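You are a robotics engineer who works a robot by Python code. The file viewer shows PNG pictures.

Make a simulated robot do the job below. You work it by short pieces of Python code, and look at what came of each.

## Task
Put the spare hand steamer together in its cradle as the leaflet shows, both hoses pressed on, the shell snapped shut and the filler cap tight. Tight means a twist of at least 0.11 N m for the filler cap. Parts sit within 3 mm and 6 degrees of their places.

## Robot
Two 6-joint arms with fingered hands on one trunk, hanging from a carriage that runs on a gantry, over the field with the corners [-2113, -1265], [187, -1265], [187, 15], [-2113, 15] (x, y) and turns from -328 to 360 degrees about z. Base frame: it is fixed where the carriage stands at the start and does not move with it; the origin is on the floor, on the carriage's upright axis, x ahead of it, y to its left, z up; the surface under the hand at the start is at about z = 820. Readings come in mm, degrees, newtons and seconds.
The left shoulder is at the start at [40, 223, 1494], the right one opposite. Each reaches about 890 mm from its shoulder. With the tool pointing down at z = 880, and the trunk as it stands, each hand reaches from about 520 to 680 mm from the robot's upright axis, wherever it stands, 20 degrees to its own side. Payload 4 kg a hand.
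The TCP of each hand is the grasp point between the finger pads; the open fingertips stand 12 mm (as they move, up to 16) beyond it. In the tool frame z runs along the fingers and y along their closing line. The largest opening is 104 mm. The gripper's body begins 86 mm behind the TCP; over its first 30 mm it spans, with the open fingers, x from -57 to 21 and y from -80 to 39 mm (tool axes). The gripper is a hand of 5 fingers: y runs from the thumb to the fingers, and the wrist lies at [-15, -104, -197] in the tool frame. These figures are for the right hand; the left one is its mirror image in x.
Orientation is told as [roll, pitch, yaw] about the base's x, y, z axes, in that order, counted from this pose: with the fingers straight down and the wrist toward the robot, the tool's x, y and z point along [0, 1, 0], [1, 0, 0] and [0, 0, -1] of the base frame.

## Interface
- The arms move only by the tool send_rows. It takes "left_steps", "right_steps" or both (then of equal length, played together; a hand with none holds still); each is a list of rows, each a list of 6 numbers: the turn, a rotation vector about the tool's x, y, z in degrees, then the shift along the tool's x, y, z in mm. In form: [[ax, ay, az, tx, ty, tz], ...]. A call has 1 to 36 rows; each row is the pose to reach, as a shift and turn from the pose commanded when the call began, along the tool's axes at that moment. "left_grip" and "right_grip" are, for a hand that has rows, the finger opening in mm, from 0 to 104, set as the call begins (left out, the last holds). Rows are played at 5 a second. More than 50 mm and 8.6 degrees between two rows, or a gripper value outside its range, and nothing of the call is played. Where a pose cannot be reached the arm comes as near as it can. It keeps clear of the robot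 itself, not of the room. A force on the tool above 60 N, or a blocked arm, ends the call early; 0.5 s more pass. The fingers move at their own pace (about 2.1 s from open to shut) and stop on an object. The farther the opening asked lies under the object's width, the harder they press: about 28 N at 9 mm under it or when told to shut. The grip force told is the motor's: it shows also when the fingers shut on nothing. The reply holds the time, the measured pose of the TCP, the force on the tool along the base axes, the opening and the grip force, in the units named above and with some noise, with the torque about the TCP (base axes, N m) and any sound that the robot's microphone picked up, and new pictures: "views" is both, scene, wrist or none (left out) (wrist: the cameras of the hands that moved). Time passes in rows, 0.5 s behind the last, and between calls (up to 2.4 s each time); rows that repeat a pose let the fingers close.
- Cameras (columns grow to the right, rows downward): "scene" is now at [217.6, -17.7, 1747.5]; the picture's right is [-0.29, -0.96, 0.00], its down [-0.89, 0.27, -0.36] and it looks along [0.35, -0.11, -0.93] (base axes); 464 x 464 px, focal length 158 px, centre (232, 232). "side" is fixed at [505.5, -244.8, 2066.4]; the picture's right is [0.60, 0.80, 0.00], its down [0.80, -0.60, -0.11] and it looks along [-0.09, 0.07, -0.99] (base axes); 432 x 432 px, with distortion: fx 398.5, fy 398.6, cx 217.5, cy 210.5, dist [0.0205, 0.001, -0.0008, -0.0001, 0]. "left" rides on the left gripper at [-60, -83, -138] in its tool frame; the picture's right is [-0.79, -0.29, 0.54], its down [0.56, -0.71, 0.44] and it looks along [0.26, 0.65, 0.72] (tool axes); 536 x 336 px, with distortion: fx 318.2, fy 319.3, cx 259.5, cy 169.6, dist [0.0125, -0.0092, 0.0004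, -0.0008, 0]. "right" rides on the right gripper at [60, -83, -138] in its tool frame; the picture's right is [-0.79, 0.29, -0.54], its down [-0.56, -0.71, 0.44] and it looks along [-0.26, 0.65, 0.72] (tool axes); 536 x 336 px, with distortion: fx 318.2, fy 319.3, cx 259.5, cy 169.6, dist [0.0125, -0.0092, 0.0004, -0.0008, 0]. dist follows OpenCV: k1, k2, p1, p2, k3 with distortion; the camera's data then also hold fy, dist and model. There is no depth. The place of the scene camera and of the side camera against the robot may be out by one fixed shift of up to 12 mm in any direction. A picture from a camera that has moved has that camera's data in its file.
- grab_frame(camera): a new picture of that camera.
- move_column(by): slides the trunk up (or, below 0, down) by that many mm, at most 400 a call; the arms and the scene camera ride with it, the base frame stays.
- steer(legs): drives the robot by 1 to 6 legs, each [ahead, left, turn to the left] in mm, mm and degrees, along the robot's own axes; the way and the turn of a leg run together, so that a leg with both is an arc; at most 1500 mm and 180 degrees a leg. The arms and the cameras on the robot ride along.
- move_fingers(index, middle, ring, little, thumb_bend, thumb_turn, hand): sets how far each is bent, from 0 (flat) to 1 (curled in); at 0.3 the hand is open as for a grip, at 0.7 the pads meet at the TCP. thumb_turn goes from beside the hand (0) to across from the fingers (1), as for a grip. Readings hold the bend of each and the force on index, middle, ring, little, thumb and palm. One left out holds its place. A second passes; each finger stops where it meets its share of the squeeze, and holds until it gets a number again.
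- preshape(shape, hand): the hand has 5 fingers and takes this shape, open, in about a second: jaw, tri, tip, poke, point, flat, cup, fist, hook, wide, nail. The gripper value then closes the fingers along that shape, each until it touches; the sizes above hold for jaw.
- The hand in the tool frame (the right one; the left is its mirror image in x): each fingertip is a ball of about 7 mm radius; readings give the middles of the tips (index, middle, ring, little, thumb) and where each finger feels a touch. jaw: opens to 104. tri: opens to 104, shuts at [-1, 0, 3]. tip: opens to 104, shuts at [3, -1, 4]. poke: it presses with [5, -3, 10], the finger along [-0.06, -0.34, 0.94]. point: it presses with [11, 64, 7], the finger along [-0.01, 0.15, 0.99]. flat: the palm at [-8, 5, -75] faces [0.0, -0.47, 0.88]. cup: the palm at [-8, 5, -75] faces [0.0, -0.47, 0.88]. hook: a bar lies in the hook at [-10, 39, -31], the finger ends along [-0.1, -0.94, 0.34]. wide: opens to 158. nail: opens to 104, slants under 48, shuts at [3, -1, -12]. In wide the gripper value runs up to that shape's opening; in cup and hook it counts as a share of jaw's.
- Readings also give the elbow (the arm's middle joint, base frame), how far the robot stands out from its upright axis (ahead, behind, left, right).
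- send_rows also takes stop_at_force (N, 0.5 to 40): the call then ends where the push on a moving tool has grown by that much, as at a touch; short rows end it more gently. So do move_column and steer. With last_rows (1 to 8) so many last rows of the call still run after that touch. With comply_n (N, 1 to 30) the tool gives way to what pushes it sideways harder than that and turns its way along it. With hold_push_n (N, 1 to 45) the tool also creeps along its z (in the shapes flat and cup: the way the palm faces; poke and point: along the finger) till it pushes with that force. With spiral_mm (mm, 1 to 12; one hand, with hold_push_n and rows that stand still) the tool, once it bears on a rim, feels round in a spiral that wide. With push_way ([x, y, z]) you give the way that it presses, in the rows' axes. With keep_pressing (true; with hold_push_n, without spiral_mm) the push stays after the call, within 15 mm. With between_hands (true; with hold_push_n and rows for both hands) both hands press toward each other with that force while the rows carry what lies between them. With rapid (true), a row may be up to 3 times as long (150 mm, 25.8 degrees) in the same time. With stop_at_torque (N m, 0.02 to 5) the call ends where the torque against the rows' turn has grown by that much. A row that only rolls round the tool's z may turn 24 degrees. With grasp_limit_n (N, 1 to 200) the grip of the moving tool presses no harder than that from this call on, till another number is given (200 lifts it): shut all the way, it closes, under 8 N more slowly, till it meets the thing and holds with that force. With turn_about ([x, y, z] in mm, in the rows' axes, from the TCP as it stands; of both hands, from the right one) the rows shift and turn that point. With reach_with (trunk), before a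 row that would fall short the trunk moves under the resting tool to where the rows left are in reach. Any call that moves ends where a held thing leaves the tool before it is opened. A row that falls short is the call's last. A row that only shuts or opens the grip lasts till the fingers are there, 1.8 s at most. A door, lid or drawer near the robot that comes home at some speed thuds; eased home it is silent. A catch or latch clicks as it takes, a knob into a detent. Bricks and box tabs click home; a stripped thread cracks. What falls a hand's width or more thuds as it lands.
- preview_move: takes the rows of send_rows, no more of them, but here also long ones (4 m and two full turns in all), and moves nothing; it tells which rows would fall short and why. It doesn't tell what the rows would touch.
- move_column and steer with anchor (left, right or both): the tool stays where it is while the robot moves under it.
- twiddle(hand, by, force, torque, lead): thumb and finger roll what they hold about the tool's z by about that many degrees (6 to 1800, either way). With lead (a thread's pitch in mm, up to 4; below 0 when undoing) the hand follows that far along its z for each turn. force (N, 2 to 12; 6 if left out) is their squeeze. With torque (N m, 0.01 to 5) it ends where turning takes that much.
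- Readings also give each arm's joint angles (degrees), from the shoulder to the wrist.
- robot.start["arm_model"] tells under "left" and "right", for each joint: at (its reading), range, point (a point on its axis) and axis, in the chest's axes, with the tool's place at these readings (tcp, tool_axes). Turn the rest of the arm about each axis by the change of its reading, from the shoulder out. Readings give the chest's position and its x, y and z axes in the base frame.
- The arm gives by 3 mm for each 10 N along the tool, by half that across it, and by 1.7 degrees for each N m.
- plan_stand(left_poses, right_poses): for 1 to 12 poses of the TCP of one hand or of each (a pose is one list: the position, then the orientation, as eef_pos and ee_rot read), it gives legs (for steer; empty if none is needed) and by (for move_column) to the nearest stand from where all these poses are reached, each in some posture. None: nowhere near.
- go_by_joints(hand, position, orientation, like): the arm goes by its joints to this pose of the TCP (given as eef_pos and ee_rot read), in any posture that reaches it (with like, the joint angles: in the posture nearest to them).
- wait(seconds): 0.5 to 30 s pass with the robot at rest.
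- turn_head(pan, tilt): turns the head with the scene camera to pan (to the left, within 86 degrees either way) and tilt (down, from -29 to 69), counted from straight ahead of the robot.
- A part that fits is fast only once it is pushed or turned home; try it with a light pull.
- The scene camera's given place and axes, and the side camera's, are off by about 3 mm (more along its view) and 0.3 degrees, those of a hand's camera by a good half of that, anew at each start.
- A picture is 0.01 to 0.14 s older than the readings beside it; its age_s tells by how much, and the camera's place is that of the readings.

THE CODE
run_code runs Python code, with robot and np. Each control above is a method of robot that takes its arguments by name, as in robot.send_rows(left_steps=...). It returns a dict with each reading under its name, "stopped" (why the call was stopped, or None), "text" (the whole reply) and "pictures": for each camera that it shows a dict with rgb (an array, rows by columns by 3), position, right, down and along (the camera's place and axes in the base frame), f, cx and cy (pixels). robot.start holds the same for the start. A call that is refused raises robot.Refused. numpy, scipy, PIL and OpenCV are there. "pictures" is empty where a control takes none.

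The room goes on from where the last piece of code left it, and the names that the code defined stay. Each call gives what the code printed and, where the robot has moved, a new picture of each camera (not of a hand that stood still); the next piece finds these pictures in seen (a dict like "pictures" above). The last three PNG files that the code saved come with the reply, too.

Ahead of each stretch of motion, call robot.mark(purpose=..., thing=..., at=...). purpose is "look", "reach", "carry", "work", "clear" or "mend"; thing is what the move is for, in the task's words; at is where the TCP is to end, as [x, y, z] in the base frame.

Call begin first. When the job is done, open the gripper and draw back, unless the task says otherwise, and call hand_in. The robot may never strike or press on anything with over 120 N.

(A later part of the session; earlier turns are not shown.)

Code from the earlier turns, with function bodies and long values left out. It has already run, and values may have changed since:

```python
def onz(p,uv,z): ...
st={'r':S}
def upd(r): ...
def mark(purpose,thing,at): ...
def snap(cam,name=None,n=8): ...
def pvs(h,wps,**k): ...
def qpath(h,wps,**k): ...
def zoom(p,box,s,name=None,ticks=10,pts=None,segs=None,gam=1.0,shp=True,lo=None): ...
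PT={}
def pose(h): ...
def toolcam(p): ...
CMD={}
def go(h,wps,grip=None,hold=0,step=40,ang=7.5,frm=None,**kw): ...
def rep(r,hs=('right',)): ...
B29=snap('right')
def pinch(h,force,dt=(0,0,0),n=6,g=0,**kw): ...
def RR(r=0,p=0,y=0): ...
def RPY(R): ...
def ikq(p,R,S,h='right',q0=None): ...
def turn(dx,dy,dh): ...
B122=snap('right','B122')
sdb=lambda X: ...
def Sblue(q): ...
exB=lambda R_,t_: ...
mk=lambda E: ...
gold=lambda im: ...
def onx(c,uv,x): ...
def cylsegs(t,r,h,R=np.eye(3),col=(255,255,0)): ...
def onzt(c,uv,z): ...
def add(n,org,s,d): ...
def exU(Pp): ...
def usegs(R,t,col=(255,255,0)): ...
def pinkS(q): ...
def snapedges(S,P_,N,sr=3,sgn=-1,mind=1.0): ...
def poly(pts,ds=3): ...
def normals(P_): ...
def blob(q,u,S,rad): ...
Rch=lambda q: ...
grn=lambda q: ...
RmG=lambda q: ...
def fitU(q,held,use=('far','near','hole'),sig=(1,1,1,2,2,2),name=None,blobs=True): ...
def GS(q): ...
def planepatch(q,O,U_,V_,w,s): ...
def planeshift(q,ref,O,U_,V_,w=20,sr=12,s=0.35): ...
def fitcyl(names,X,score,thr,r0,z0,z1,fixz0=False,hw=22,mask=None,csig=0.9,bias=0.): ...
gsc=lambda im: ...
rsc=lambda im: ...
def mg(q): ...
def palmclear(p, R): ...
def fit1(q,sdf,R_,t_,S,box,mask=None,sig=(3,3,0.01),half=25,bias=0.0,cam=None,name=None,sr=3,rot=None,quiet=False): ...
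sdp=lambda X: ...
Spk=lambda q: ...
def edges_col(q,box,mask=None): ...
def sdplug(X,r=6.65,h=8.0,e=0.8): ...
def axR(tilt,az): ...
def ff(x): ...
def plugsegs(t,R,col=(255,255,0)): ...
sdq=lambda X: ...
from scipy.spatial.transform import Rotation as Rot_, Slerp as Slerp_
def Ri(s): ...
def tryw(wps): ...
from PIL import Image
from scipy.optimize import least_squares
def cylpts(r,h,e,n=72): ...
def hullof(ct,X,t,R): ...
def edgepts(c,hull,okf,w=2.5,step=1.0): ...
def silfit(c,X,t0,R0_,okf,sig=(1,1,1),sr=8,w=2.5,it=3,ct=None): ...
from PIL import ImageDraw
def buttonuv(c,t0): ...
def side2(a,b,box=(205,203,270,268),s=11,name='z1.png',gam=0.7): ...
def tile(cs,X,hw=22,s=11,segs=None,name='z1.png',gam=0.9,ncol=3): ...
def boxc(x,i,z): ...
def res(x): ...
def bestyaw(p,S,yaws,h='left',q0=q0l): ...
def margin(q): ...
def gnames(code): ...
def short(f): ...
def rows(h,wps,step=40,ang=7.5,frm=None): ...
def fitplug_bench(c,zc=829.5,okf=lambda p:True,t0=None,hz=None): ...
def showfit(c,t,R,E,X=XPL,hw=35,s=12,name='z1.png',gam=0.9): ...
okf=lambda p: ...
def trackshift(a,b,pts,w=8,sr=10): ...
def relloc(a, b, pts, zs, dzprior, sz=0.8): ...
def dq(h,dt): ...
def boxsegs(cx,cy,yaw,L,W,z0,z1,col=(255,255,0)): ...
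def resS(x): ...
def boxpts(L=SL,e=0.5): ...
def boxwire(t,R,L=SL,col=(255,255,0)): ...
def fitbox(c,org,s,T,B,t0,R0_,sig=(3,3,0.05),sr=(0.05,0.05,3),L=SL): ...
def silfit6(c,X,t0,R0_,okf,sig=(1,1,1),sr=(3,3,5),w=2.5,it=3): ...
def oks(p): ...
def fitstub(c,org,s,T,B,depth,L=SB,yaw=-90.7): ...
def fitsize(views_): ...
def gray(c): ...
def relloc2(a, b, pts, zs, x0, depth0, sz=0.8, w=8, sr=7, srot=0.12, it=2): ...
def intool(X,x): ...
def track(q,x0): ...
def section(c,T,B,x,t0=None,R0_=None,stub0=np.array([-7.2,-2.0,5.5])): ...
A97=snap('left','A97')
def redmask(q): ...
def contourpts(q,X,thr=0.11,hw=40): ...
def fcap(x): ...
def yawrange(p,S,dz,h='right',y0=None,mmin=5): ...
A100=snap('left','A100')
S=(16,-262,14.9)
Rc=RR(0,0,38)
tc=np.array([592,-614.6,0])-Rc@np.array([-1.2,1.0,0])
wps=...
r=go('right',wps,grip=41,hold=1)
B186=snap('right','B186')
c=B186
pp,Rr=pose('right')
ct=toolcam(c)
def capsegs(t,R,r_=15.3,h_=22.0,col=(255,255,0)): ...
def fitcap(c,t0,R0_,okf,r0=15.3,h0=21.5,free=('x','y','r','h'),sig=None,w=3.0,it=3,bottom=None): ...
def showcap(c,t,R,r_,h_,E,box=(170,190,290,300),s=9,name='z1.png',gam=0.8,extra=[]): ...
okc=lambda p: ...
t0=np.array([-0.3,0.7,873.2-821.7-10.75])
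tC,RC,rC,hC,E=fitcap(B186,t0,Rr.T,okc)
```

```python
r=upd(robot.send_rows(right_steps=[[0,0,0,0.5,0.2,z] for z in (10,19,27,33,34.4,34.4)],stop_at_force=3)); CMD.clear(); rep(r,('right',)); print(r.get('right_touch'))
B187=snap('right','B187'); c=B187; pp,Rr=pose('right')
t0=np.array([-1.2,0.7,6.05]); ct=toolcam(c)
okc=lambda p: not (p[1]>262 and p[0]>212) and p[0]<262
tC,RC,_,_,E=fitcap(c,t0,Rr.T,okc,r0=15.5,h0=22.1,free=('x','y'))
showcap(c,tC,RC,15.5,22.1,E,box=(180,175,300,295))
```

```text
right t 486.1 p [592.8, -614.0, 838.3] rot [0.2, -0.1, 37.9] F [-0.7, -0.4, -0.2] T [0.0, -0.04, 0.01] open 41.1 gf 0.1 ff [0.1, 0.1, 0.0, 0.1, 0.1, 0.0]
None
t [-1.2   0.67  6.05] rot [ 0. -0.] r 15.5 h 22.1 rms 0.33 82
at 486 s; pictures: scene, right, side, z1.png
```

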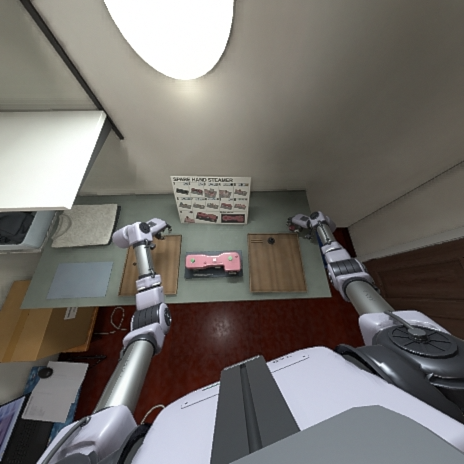

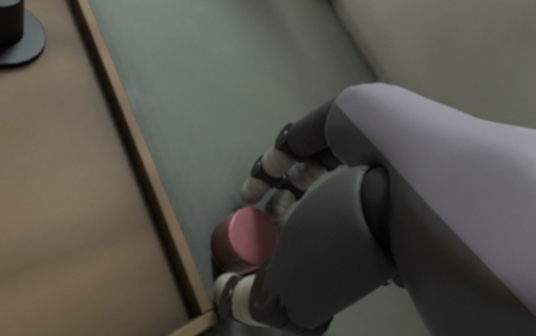

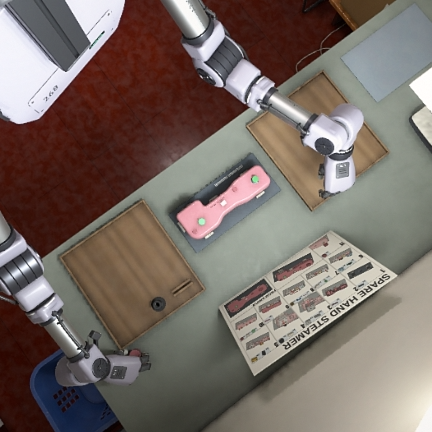

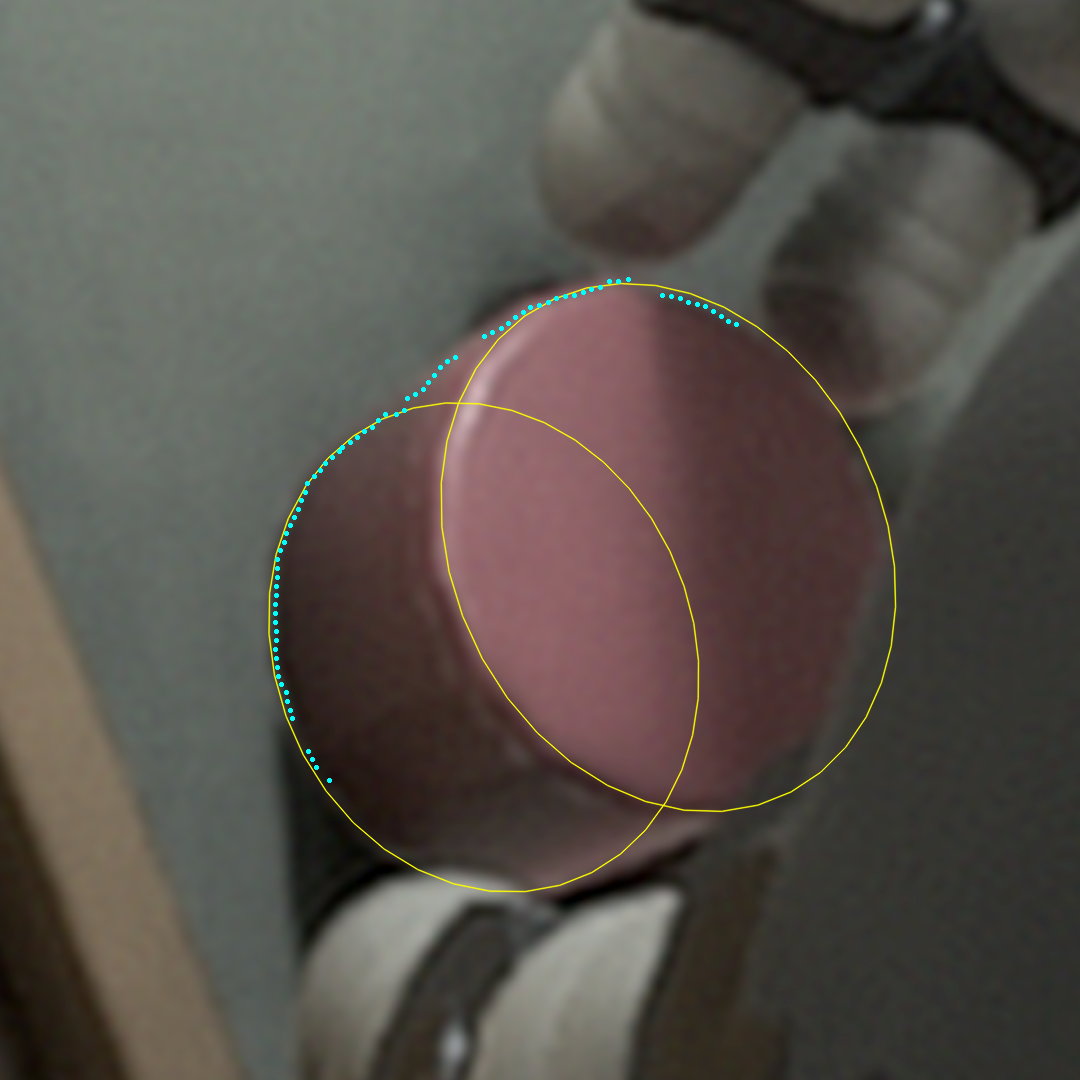

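```python
r=pinch('right',15,n=6); print(r.get('right_touch'))
B188=snap('right','B188'); c=B188
okc=lambda p: not (p[1]>258 and p[0]>209) and p[0]<240
tC,RC,_,_,E=fitcap(c,np.array([-1.2,0.7,6.05]),Rr.T,okc,r0=15.5,h0=22.1,free=('x','y'),sig={'z':0.3,'rot':3})
showcap(c,tC,RC,15.5,22.1,E,box=(180,175,300,295))
```

```text
right t 488.4 p [592.8, -614.0, 838.4] rot [0.2, -0.1, 37.9] F [-0.3, 0.5, -0.6] T [0.02, 0.03, 0.01] open 25.1 gf 15.0 ff [6.3, 6.7, 0.0, 0.0, 12.6, 0.0]
  tips [[7.7, 18.9, 3.0], [-10.5, 16.9, 3.9], [-27.0, -4.3, -66.0], [-43.7, -7.6, -70.4], [0.5, -18.8, 2.6]]
[[6.6, 15.8, 3.3], [-6.9, 13.6, 3.1], None, None, [0.5, -13.9, 1.1]]
t [-0.75  0.77  6.07] rot [2.7 0.6] r 15.5 h 22.1 rms 0.37 62
at 488 s; pictures: scene, right, side, z1.png
```

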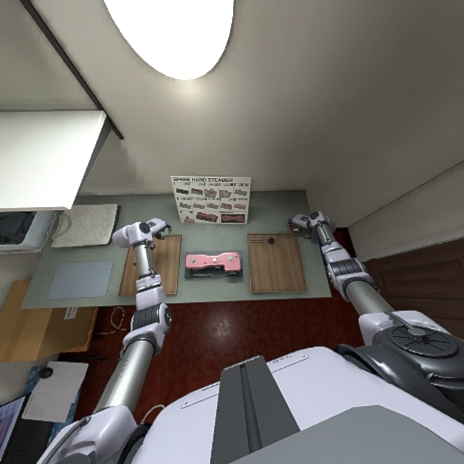

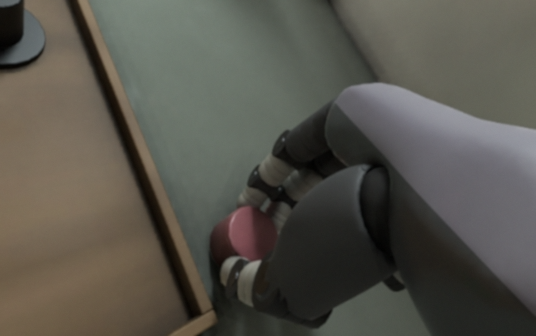

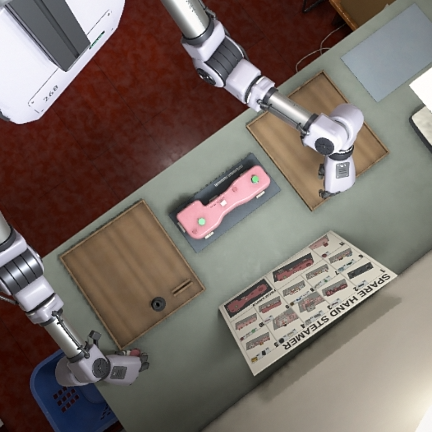

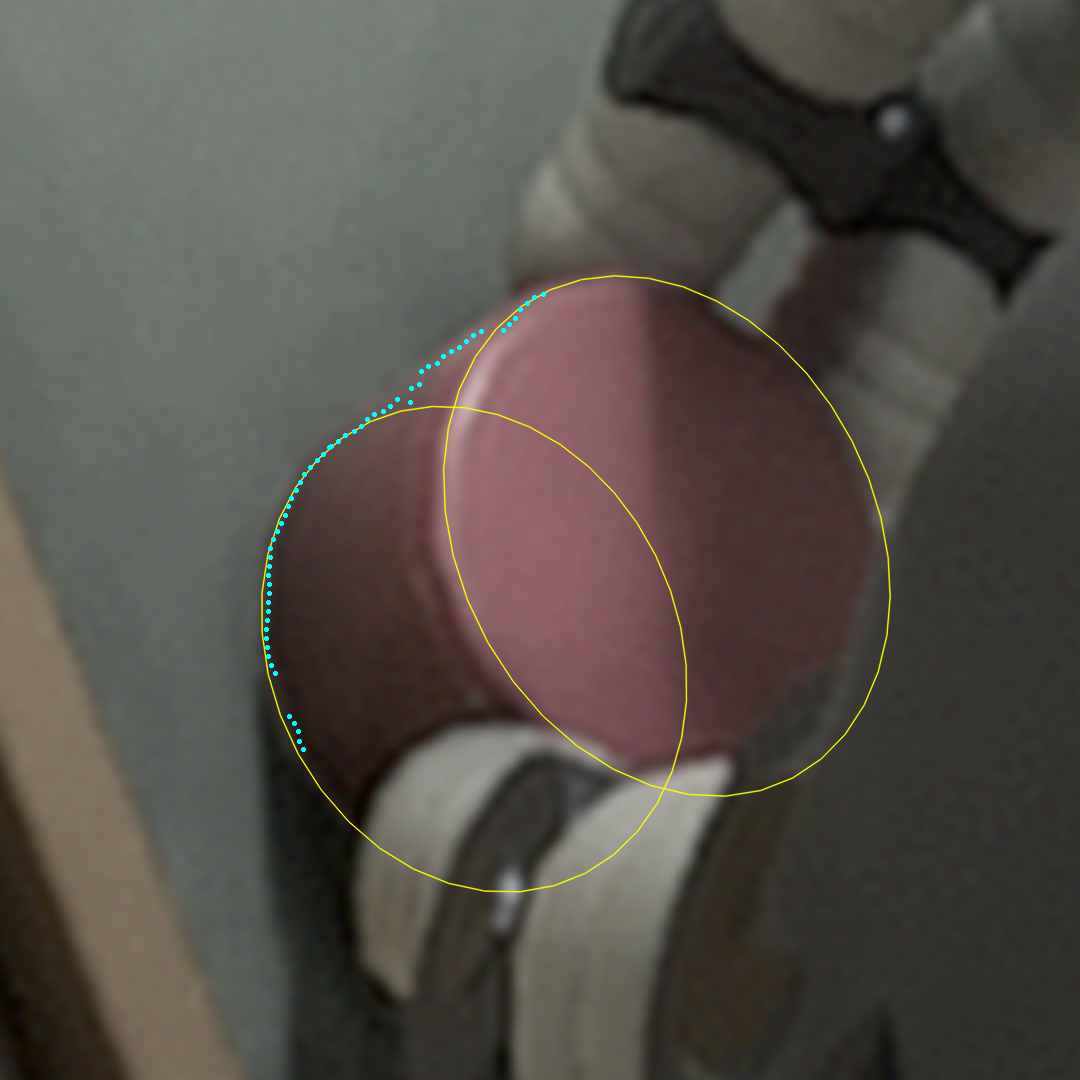

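```python
pp,Rr=pose('right')
wps=[(pp+[0,0,28],Rr,12),(np.array([572,-603,905.]),RR(0,0,45)),(np.array([490,-545,958.]),RR(0,0,76)),(np.array([419,-485,980.]),RR(0,0,103))]
print(pvs('right',wps)); qpath('right',wps)
```

```text
every row is in reach
   [ 592. -615.  849.] [ 15.  29.  50.  65. -46. -62.] 0.0
   [ 592. -615.  859.] [ 13.  30.  54.  64. -47. -59.] 0.0
   [ 592. -615.  868.] [ 11.  31.  58.  63. -48. -56.] 0.0
   [ 582. -609.  886.] [  7.  32.  66.  63. -51. -53.] 0.0
   [ 572. -603.  905.] [  4.  34.  73.  64. -53. -52.] 0.0
   [ 556. -591.  916.] [  1.  36.  78.  66. -56. -54.] 0.0
   [ 539. -580.  926.] [ -2.  37.  83.  68. -59. -57.] 0.0
   [ 523. -568.  937.] [ -4.  38.  87.  69. -62. -60.] 0.0
   [ 506. -557.  947.] [ -6.  39.  92.  71. -66. -62.] 0.0
   [ 490. -545.  958.] [ -7.  40.  96.  72. -69. -64.] 0.0
   [ 472. -530.  964.] [ -8.  39.  99.  72. -73. -68.] 0.0
   [ 454. -515.  969.] [ -9.  38. 102.  72. -77. -71.] 0.0
   [ 437. -500.  974.] [ -9.  36. 106.  71. -82. -74.] 0.0
   [ 419. -485.  980.] [-10.  34. 109.  70. -87. -77.] 0.0
at 488 s; pictures: scene, side
```

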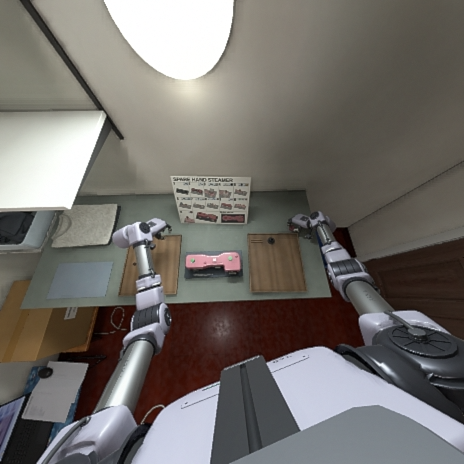

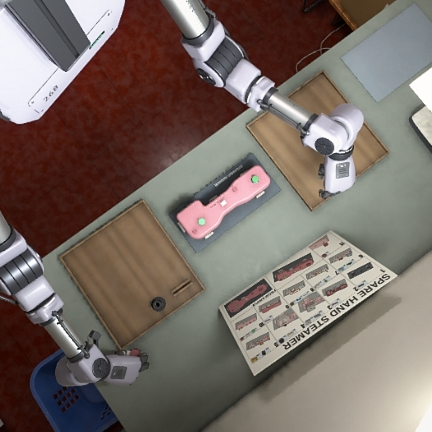

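```python
mark('carry','filler cap',[398,-11,980])
r=go('right',wps); print(r.get('right_touch'))
ok=r['stopped'] is None and r['right_opening']>20 and abs(r['right_eef_pos'][2]-980)<8
if ok:
    S=st['r']['robot x, y, heading']
    r=turn(-60-S[0],-60-S[1],50-S[2]); print(r['stopped'],r.get('right_touch'))
    B189=snap('right','B189'); c=B189
    zoom(c,(100,150,320,336),5,'z1.png',segs=capsegs(np.array([392.7,-22,913.]),np.eye(3),9.2,19),gam=0.8)
```

```text
right t 491.7 p [416.4, -484.4, 979.7] rot [-0.3, 0.3, 103.1] F [0.3, 0.3, 0.8] T [0.02, 0.04, -0.03] open 25.1 gf 14.6 ff [6.7, 6.7, 0.1, 0.0, 12.5, 0.1]
[[6.1, 14.7, 3.2], [-8.1, 14.5, 3.0], None, None, [1.2, -13.8, 1.8]]
right t 493.9 p [393.7, -17.5, 978.6] rot [-0.1, 0.4, 136.9] F [0.0, -0.1, 0.0] T [-0.02, 0.02, -0.01] open 25.0 gf 14.6 ff [6.6, 6.8, 0.0, 0.0, 12.5, 0.1]
left t 493.9 p [151.2, 529.6, 980.4] rot [-0.4, 0.4, 6.9] F [-0.1, -0.1, 0.5] T [0.0, 0.02, 0.0] open 23.2 gf 0.1 ff [0.1, 0.0, 0.1, 0.1, 0.0, 0.1]
[-61.6, -59.3, 48.8] [-63.0, -57.4, 1494.7]
None [[6.4, 14.9, 3.2], [-7.7, 14.2, 3.2], None, None, [0.8, -13.9, 2.0]]
at 494 s; pictures: scene, right, left, side, z1.png
```

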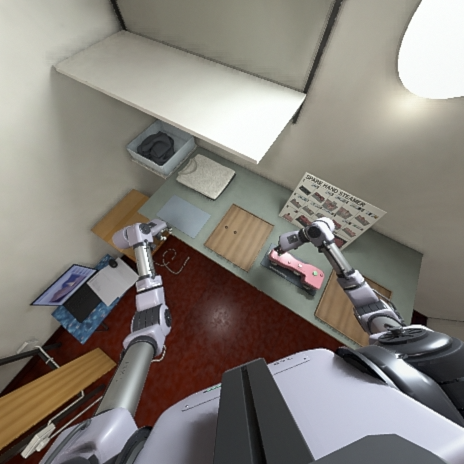

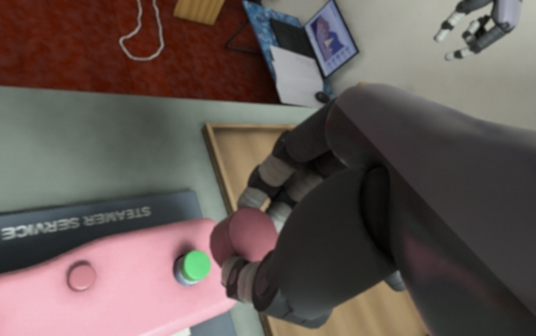

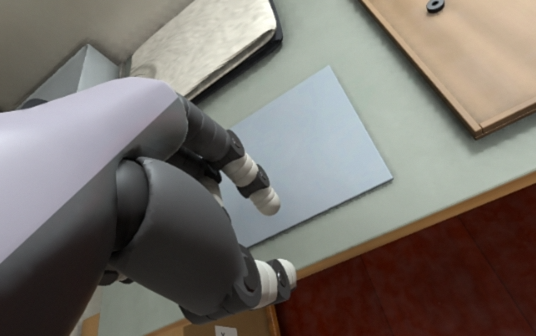

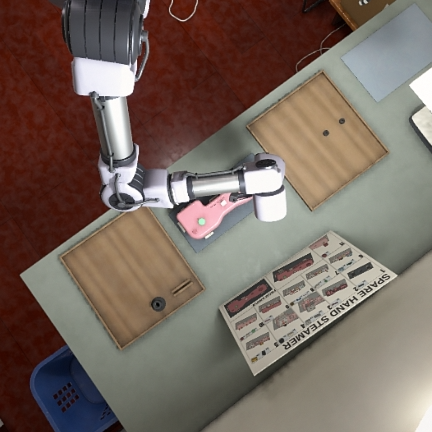

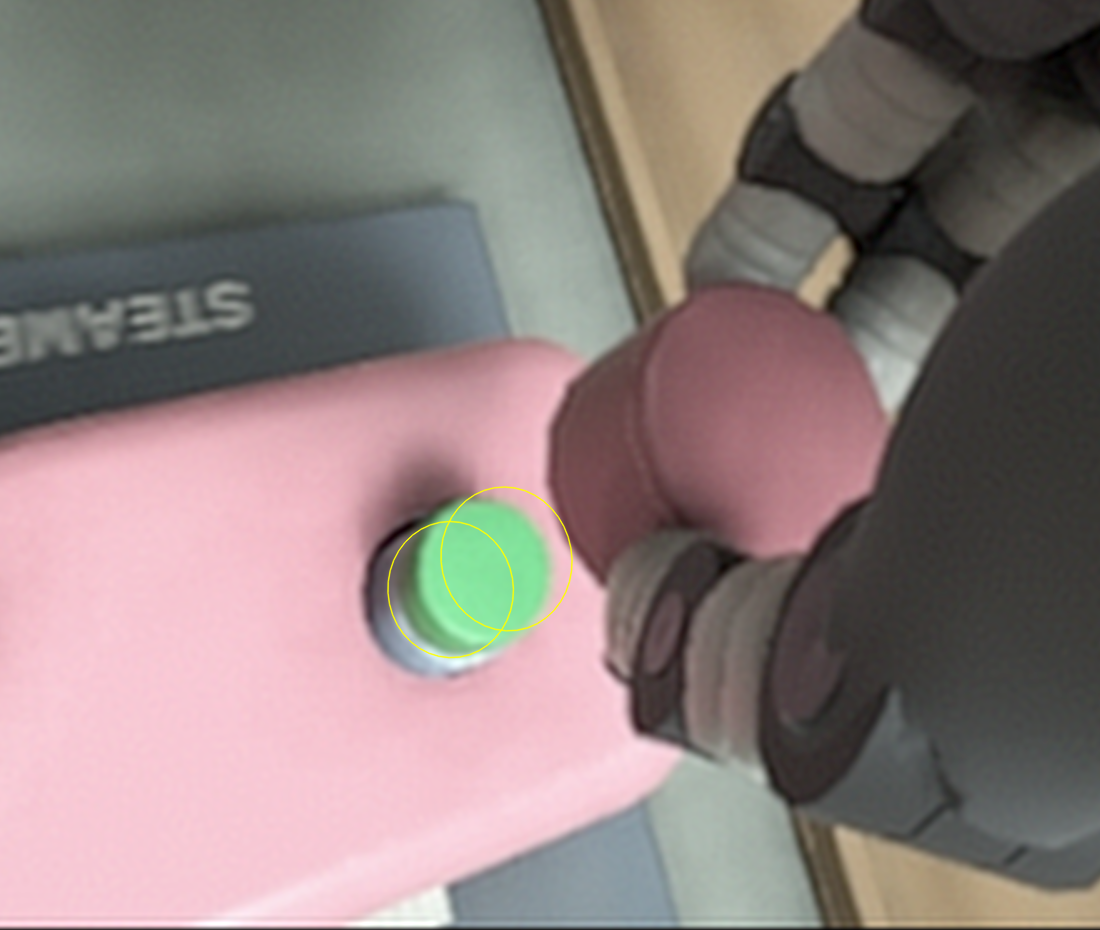

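```python
c=B189; ct=toolcam(c); pp,Rr=pose('right'); print(pp,RPY(Rr))
def circfit(c,t0,r0,okf=lambda p:True,w=4,sr_=1.0,sz=1e-3,Rn=None):
    ct=toolcam(c); Rn=pose(c['cam'])[1].T if Rn is None else Rn; a=np.linspace(0,2*np.pi,60,endpoint=False); x=np.zeros(4)
    pts=lambda x:np.c_[(r0+x[3])*np.cos(a),(r0+x[3])*np.sin(a),0*a]
    for k in range(3):
        hull,_=hullof(ct,pts(x),t0+x[:3],Rn); E=edgepts(c,hull-0.5,okf,w=w if k==0 else 1.6)+0.5
        f=lambda x:np.r_[(E@hullof(ct,pts(x),t0+x[:3],Rn)[1][:,:2].T+hullof(ct,pts(x),t0+x[:3],Rn)[1][:,2]).max(1)/0.5,x/np.array([6,6,sz,sr_])]
        x=least_squares(f,x,loss='soft_l1',x_scale=[1,1,max(sz,0.01),1]).x
    print('circle',(t0+x[:3]).round(2),'r',round(r0+x[3],2),'rms',np.std(f(x)[:len(E)]*0.5).round(2),len(E)); return t0+x[:3],r0+x[3],E
HZ=979.0
g0=onz(ct,(100+484/5,150+570/5),HZ-922.3); tg,rg,Eg=circfit(c,g0,9.0,w=2)
h0=onz(ct,(100+440/5,150+602/5),HZ-903.55); th,rh,Eh=circfit(c,h0,10.8,okf=lambda p:p[0]<181 or p[1]>282,w=2,sr_=0.1)
b0=onz(ct,(82.5,276),HZ-911.6); tb_,rb,Eb=circfit(c,b0,6.5,w=2)
for t_ in (tg,th,tb_): print(pp+Rr@t_)
print('neck-plugB',np.linalg.norm((Rr@(th-tb_))[:2]),'expected',np.linalg.norm((PT['z_uhB']-PT['z_uh2'])[:2]))
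okc=lambda p: not (p[1]>258 and p[0]>218) and not (p[0]>274 or (p[1]>235 and p[0]>250))
tC,RC,_,_,E=fitcap(c,np.array([-0.8,0.8,6.05]),Rr.T,okc,r0=15.5,h0=22.1,free=('x','y'),sig={'z':0.5,'rot':4})
print('cap axis in base',Rr@RC[:,2],'bottom in tool',tC-RC[:,2]*11.05)
showcap(c,tC,RC,15.5,22.1,np.vstack([E,Eg,Eh]),box=(165,190,290,295),s=9,extra=capsegs(tg,Rr.T,rg,0.01)+capsegs(th,Rr.T,rh,0.01))
```

```text
[393.36 -18.1  979.5 ] [ -0.01   0.34 136.91]
circle [ 2.65 -3.68 56.7 ] r 9.15 rms 0.29 85
circle [ 2.29 -2.56 75.45] r 10.74 rms 0.31 49
circle [ 56.62 -37.68  67.4 ] r 6.63 rms 0.43 82
[394.49 -22.77 922.82]
[394.02 -21.82 904.07]
[382.5  -85.46 912.32]
neck-plugB 64.66906296805982 expected 64.9554394382832
t [-0.69  0.18  5.25] rot [0.7 1.3] r 15.5 h 22.1 rms 0.36 111
cap axis in base [0.01 0.03 1.  ] bottom in tool [-0.42  0.11 16.29]
at 494 s; pictures: z1.png
```

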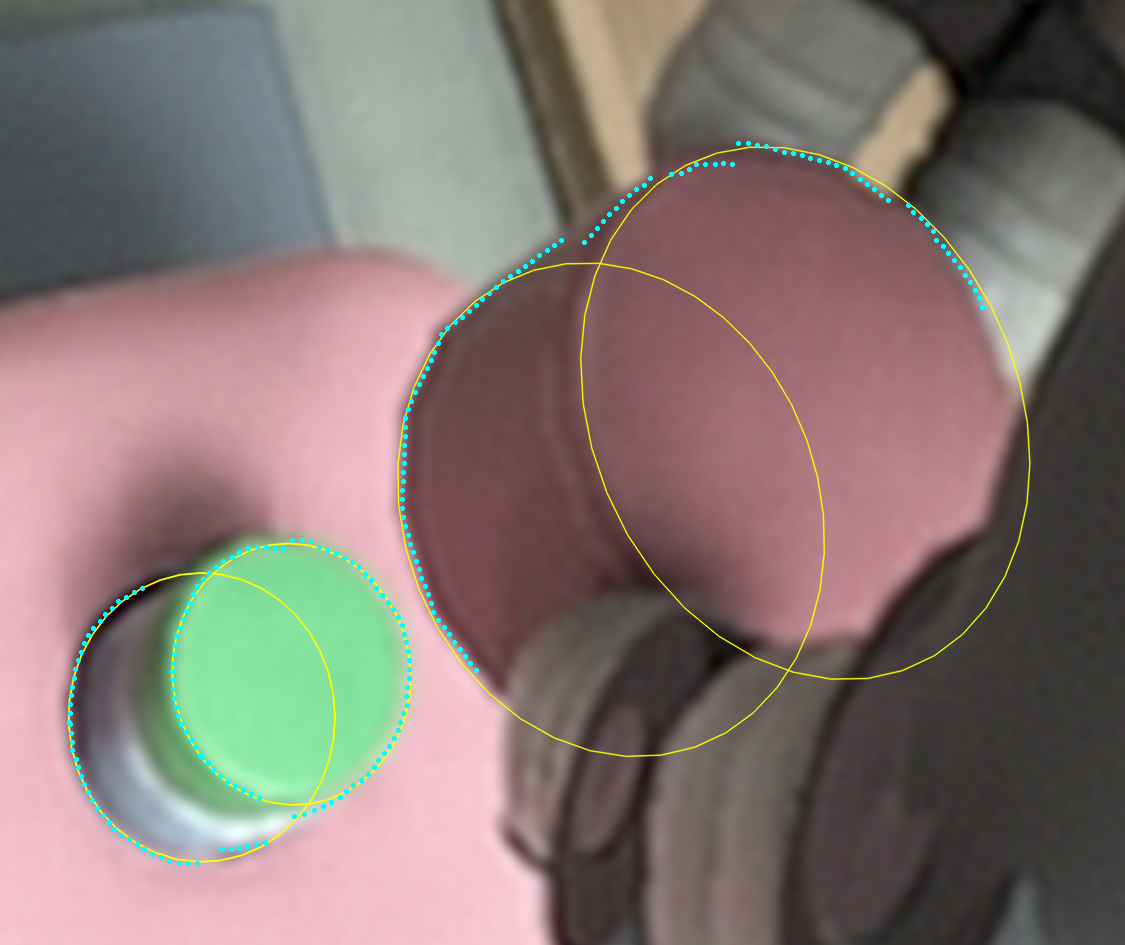

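```python
mark('carry','filler cap',[394,-22,943])
r=upd(robot.send_rows(right_steps=[[0,0,0,2.0,-2.3,13],[0,0,0,3.2,-3.6,26],[0,0,0,3.2,-3.6,35],[0,0,0,3.2,-3.6,35]],stop_at_force=3)); CMD.clear(); rep(r,('right',))
B190=snap('right','B190'); c=B190
ptsN=[(82,276),(140,212),(105,217),(40,230),(194,195),(208,128)]; zsN=[7,-73,-73,-73,-73,-66]
x=relloc2(B189,B190,ptsN,zsN,[3.2,-3.6,35,0,0,0],75.45,w=10,sz=1.0)
print('filter top',intool(tg,x),'hole',intool(th,x))
pp,Rr=pose('right')
b0=intool(tb_,x); tb2,rb2,Eb=circfit(c,b0,6.6,w=2,sr_=0.1); print('plug offset',tb2-b0)
h1=intool(th,x); th2,rh2,Eh=circfit(c,h1,10.75,okf=lambda p:p[0]<207,w=2,sr_=0.02)
showcap(c,tC,RC,15.5,22.1,Eh,box=(165,190,290,295),s=9,extra=capsegs(intool(tg,x),Rr.T,rg,0.01)+capsegs(h1,Rr.T,rh,0.01))
```

```text
right t 496.6 p [394.0, -22.8, 945.4] rot [-0.1, 0.4, 136.9] F [0.2, -0.4, -0.7] T [0.02, 0.01, 0.01] open 24.4 gf 15.2 ff [6.3, 6.7, 0.0, 0.1, 12.0, 0.0]
rel [ 3.94 -4.05 34.71  0.04  0.12 -0.04] n 6 rms 0.28
filter top [-1.34  0.39 21.99] hole [-1.74  1.51 40.74]
circle [ 52.74 -33.66  32.82] r 6.6 rms 0.54 90
plug offset [ 0.1 -0.1  0. ]
circle [-1.56  1.55 40.74] r 10.75 rms 0.18 31
at 497 s; pictures: scene, right, side, z1.png
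```

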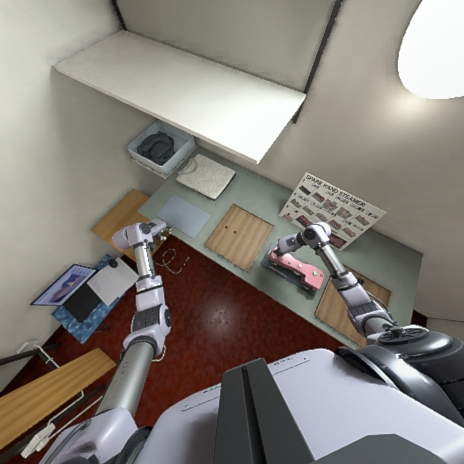

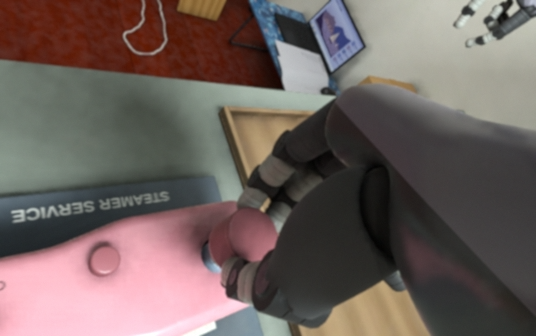

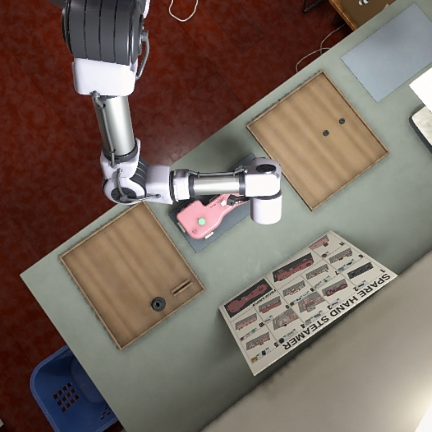

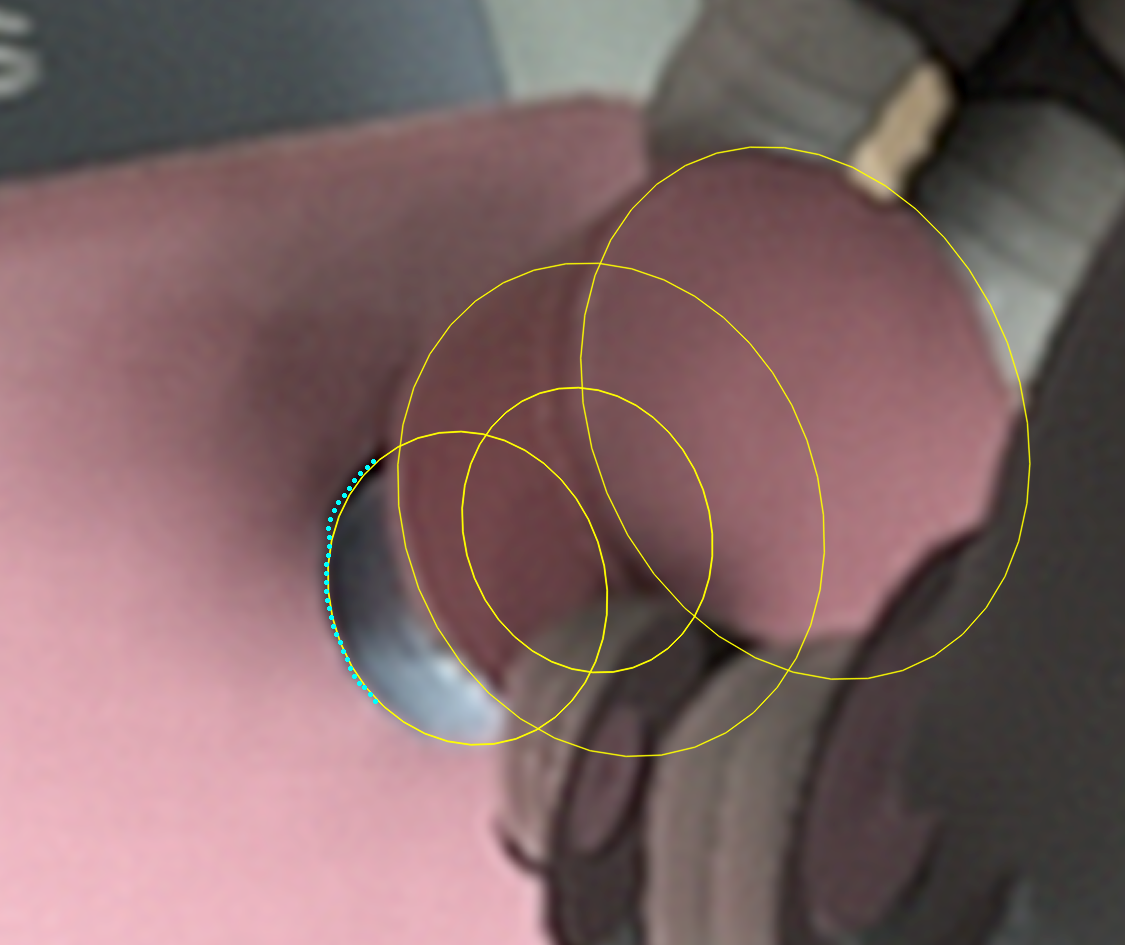

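```python
mark('carry','filler cap',[394,-22,924])
r=upd(robot.send_rows(right_steps=[[0,0,0,-0.6,0.4,z] for z in (3,6,10,13,15,17,19,21,23)],stop_at_force=2.5)); CMD.clear(); rep(r,('right',)); print(r.get('right_touch'))
B191=snap('right','B191'); c=B191
x=relloc2(B189,B191,ptsN,zsN,[3.3,-3.6,979.6-r['right_eef_pos'][2],0,0,0],75.45,w=10,sz=1.5)
print('filter top',intool(tg,x),'hole',intool(th,x))
side2(B190,B191,box=(185,190,290,295),s=7,gam=0.7)
```

```text
STOPPED: stopped in row 8 (right hand): the force on the tool changed by as much as was asked; the commanded pose now l
right t 498.9 p [396.0, -21.4, 926.2] rot [-0.2, 0.3, 136.9] F [-0.8, 0.9, 0.2] T [0.04, 0.06, 0.01] open 24.5 gf 14.7 ff [6.8, 7.4, 0.0, 0.0, 12.3, 0.0]
[[6.4, 15.7, 2.8], [-7.3, 13.0, 3.3], None, None, [1.1, -15.0, 2.0]]
rel [ 2.   -4.16 52.07 -0.01  0.11 -0.1 ] n 6 rms 0.48
filter top [0.64 0.49 4.63] hole [ 0.24  1.6  23.38]
at 499 s; pictures: scene, right, side, z1.png
```

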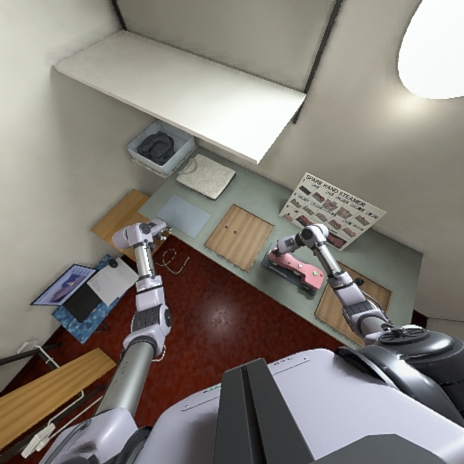

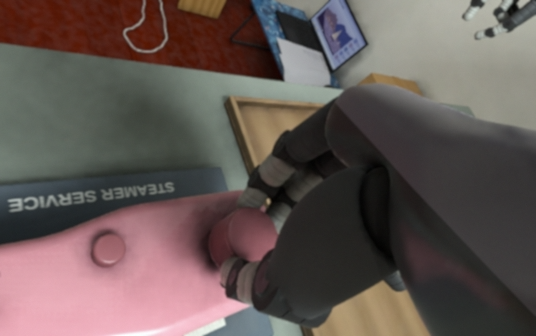

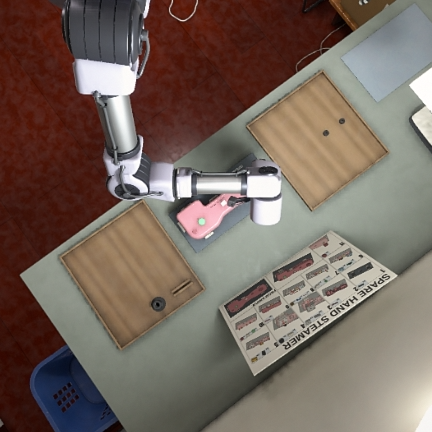

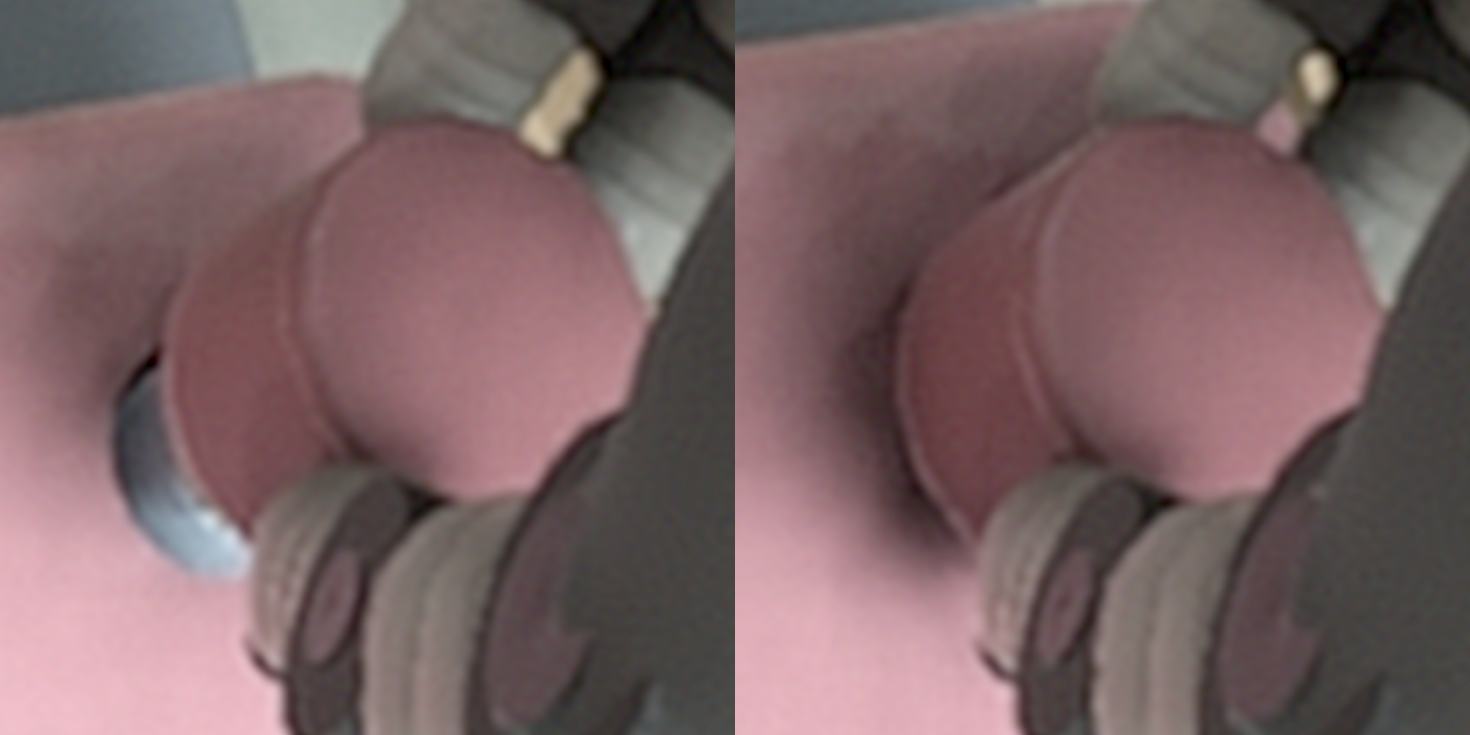

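```python
r=upd(robot.send_rows(right_steps=[[0,0,0,0.5,0.5,0],[0,0,0,0.9,0.9,0],[0,0,0,0.9,0.9,0],[0,0,0,0.9,0.9,0],[0,0,0,0.9,0.9,0]],hold_push_n=4)); CMD.clear(); rep(r,('right',)); print(r.get('right_touch'))
B192=snap('right','B192'); c=B192
x=relloc2(B189,B192,ptsN,zsN,[3.0,-3.3,979.0-r['right_eef_pos'][2],0,0,0],75.45,w=10,sz=1.5)
print('filter top',intool(tg,x),'hole',intool(th,x))
side2(B191,B192,box=(185,190,290,295),s=7,gam=0.7)
print(r["right joints allow a turn about the tool's z of"])
```

```text
right t 500.1 p [395.5, -21.2, 925.7] rot [-0.2, 0.3, 136.9] F [-0.8, -0.2, 3.4] T [0.03, 0.0, 0.01] open 24.8 gf 14.7 ff [6.8, 6.9, 0.0, 0.1, 12.5, 0.0]
[[5.8, 15.2, 2.6], [-7.2, 12.9, 3.7], None, None, [0.7, -14.3, 1.7]]
rel [ 2.26 -3.49 52.7   0.05  0.07 -0.11] n 6 rms 0.38
filter top [ 0.39 -0.18  4.  ] hole [ 0.    0.95 22.75]
[230.0, -40.0]
at 500 s; pictures: scene, side, z1.png
```

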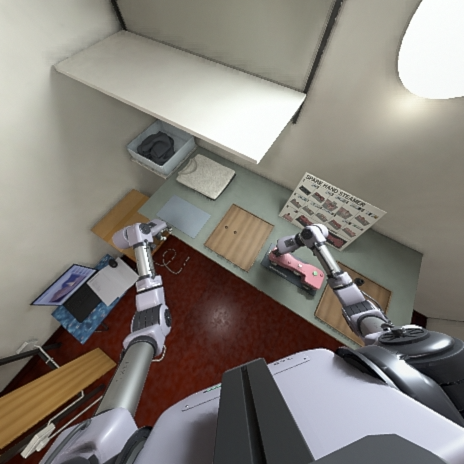

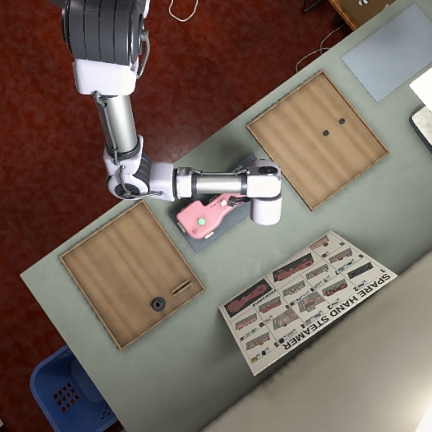

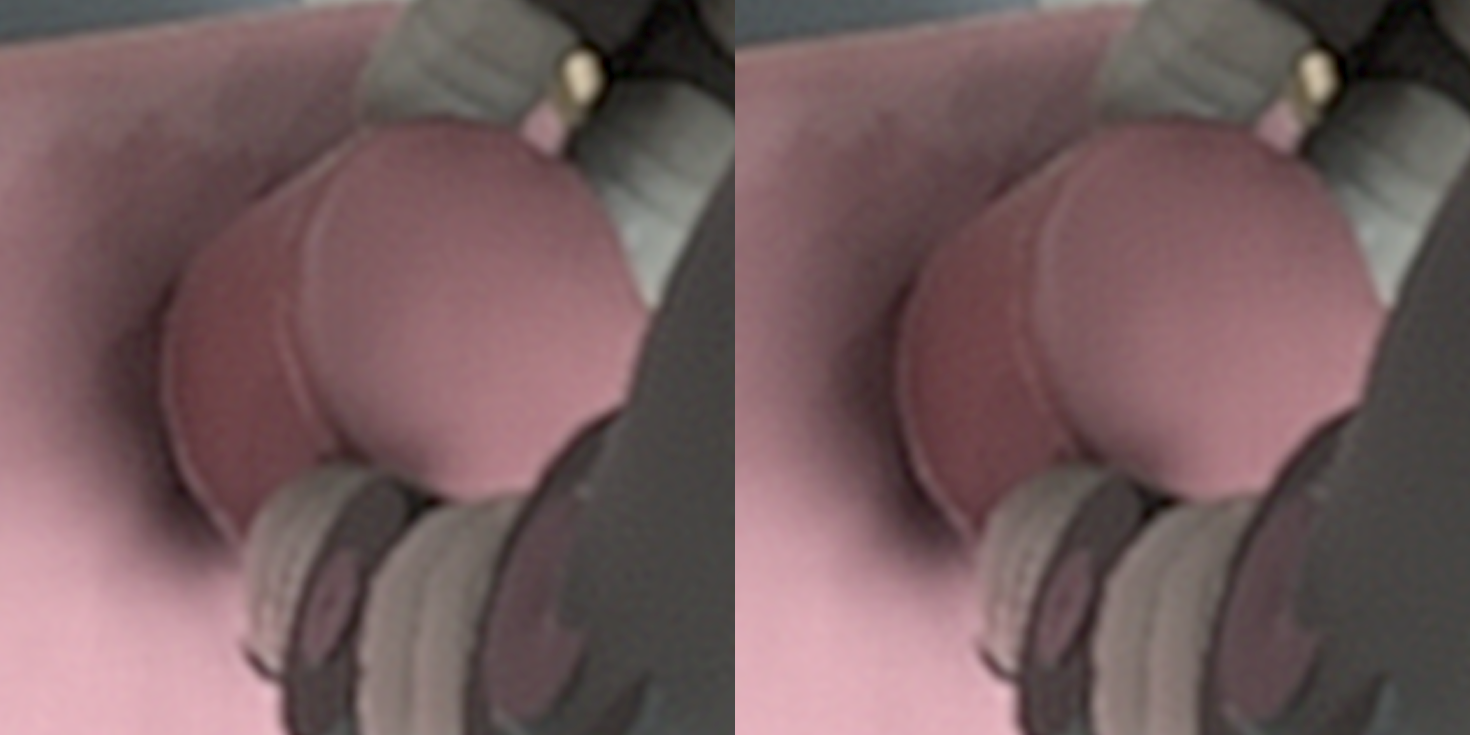

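```python
AX=np.array([-0.5,0.6,0.])
def screwrows(deg,step=8.0,shift=(0,0),hold=0):
    n=int(np.ceil(abs(deg)/step)); out=[]
    for i in range(1,n+1):
        a=deg*i/n; Rz=Rot_.from_rotvec([0,0,np.radians(a)]).as_matrix(); t=AX-Rz@AX+np.r_[np.array(shift)*min(1,2*i/n),0]
        out.append([0,0,a,*map(float,t)])
    return out+[out[-1]]*hold
def capaxis():
    p_,R_=pose('right'); return p_+R_@AX
mark('work','filler cap',[395,-21.5,924])
print(capaxis())
r=upd(robot.send_rows(right_steps=screwrows(56),hold_push_n=4,stop_at_torque=0.12)); CMD.clear(); rep(r,('right',)); print(capaxis(),r.get('right_touch'))
B193=snap('right','B193')
side2(B192,B193,box=(165,180,300,315),s=5,gam=0.7)
```

```text
[395.47 -21.34 926.57]
right t 501.9 p [393.5, -22.3, 926.1] rot [-0.4, 0.0, 80.9] F [-0.1, 0.9, 2.4] T [0.03, -0.03, -0.01] open 24.8 gf 15.3 ff [6.9, 7.6, 0.0, 0.0, 12.4, 0.1]
[393.64 -21.83 926.81] [[6.3, 15.5, 2.3], [-7.3, 13.0, 3.0], None, None, [1.2, -14.3, 1.9]]
at 502 s; pictures: scene, right, side, z1.png
```

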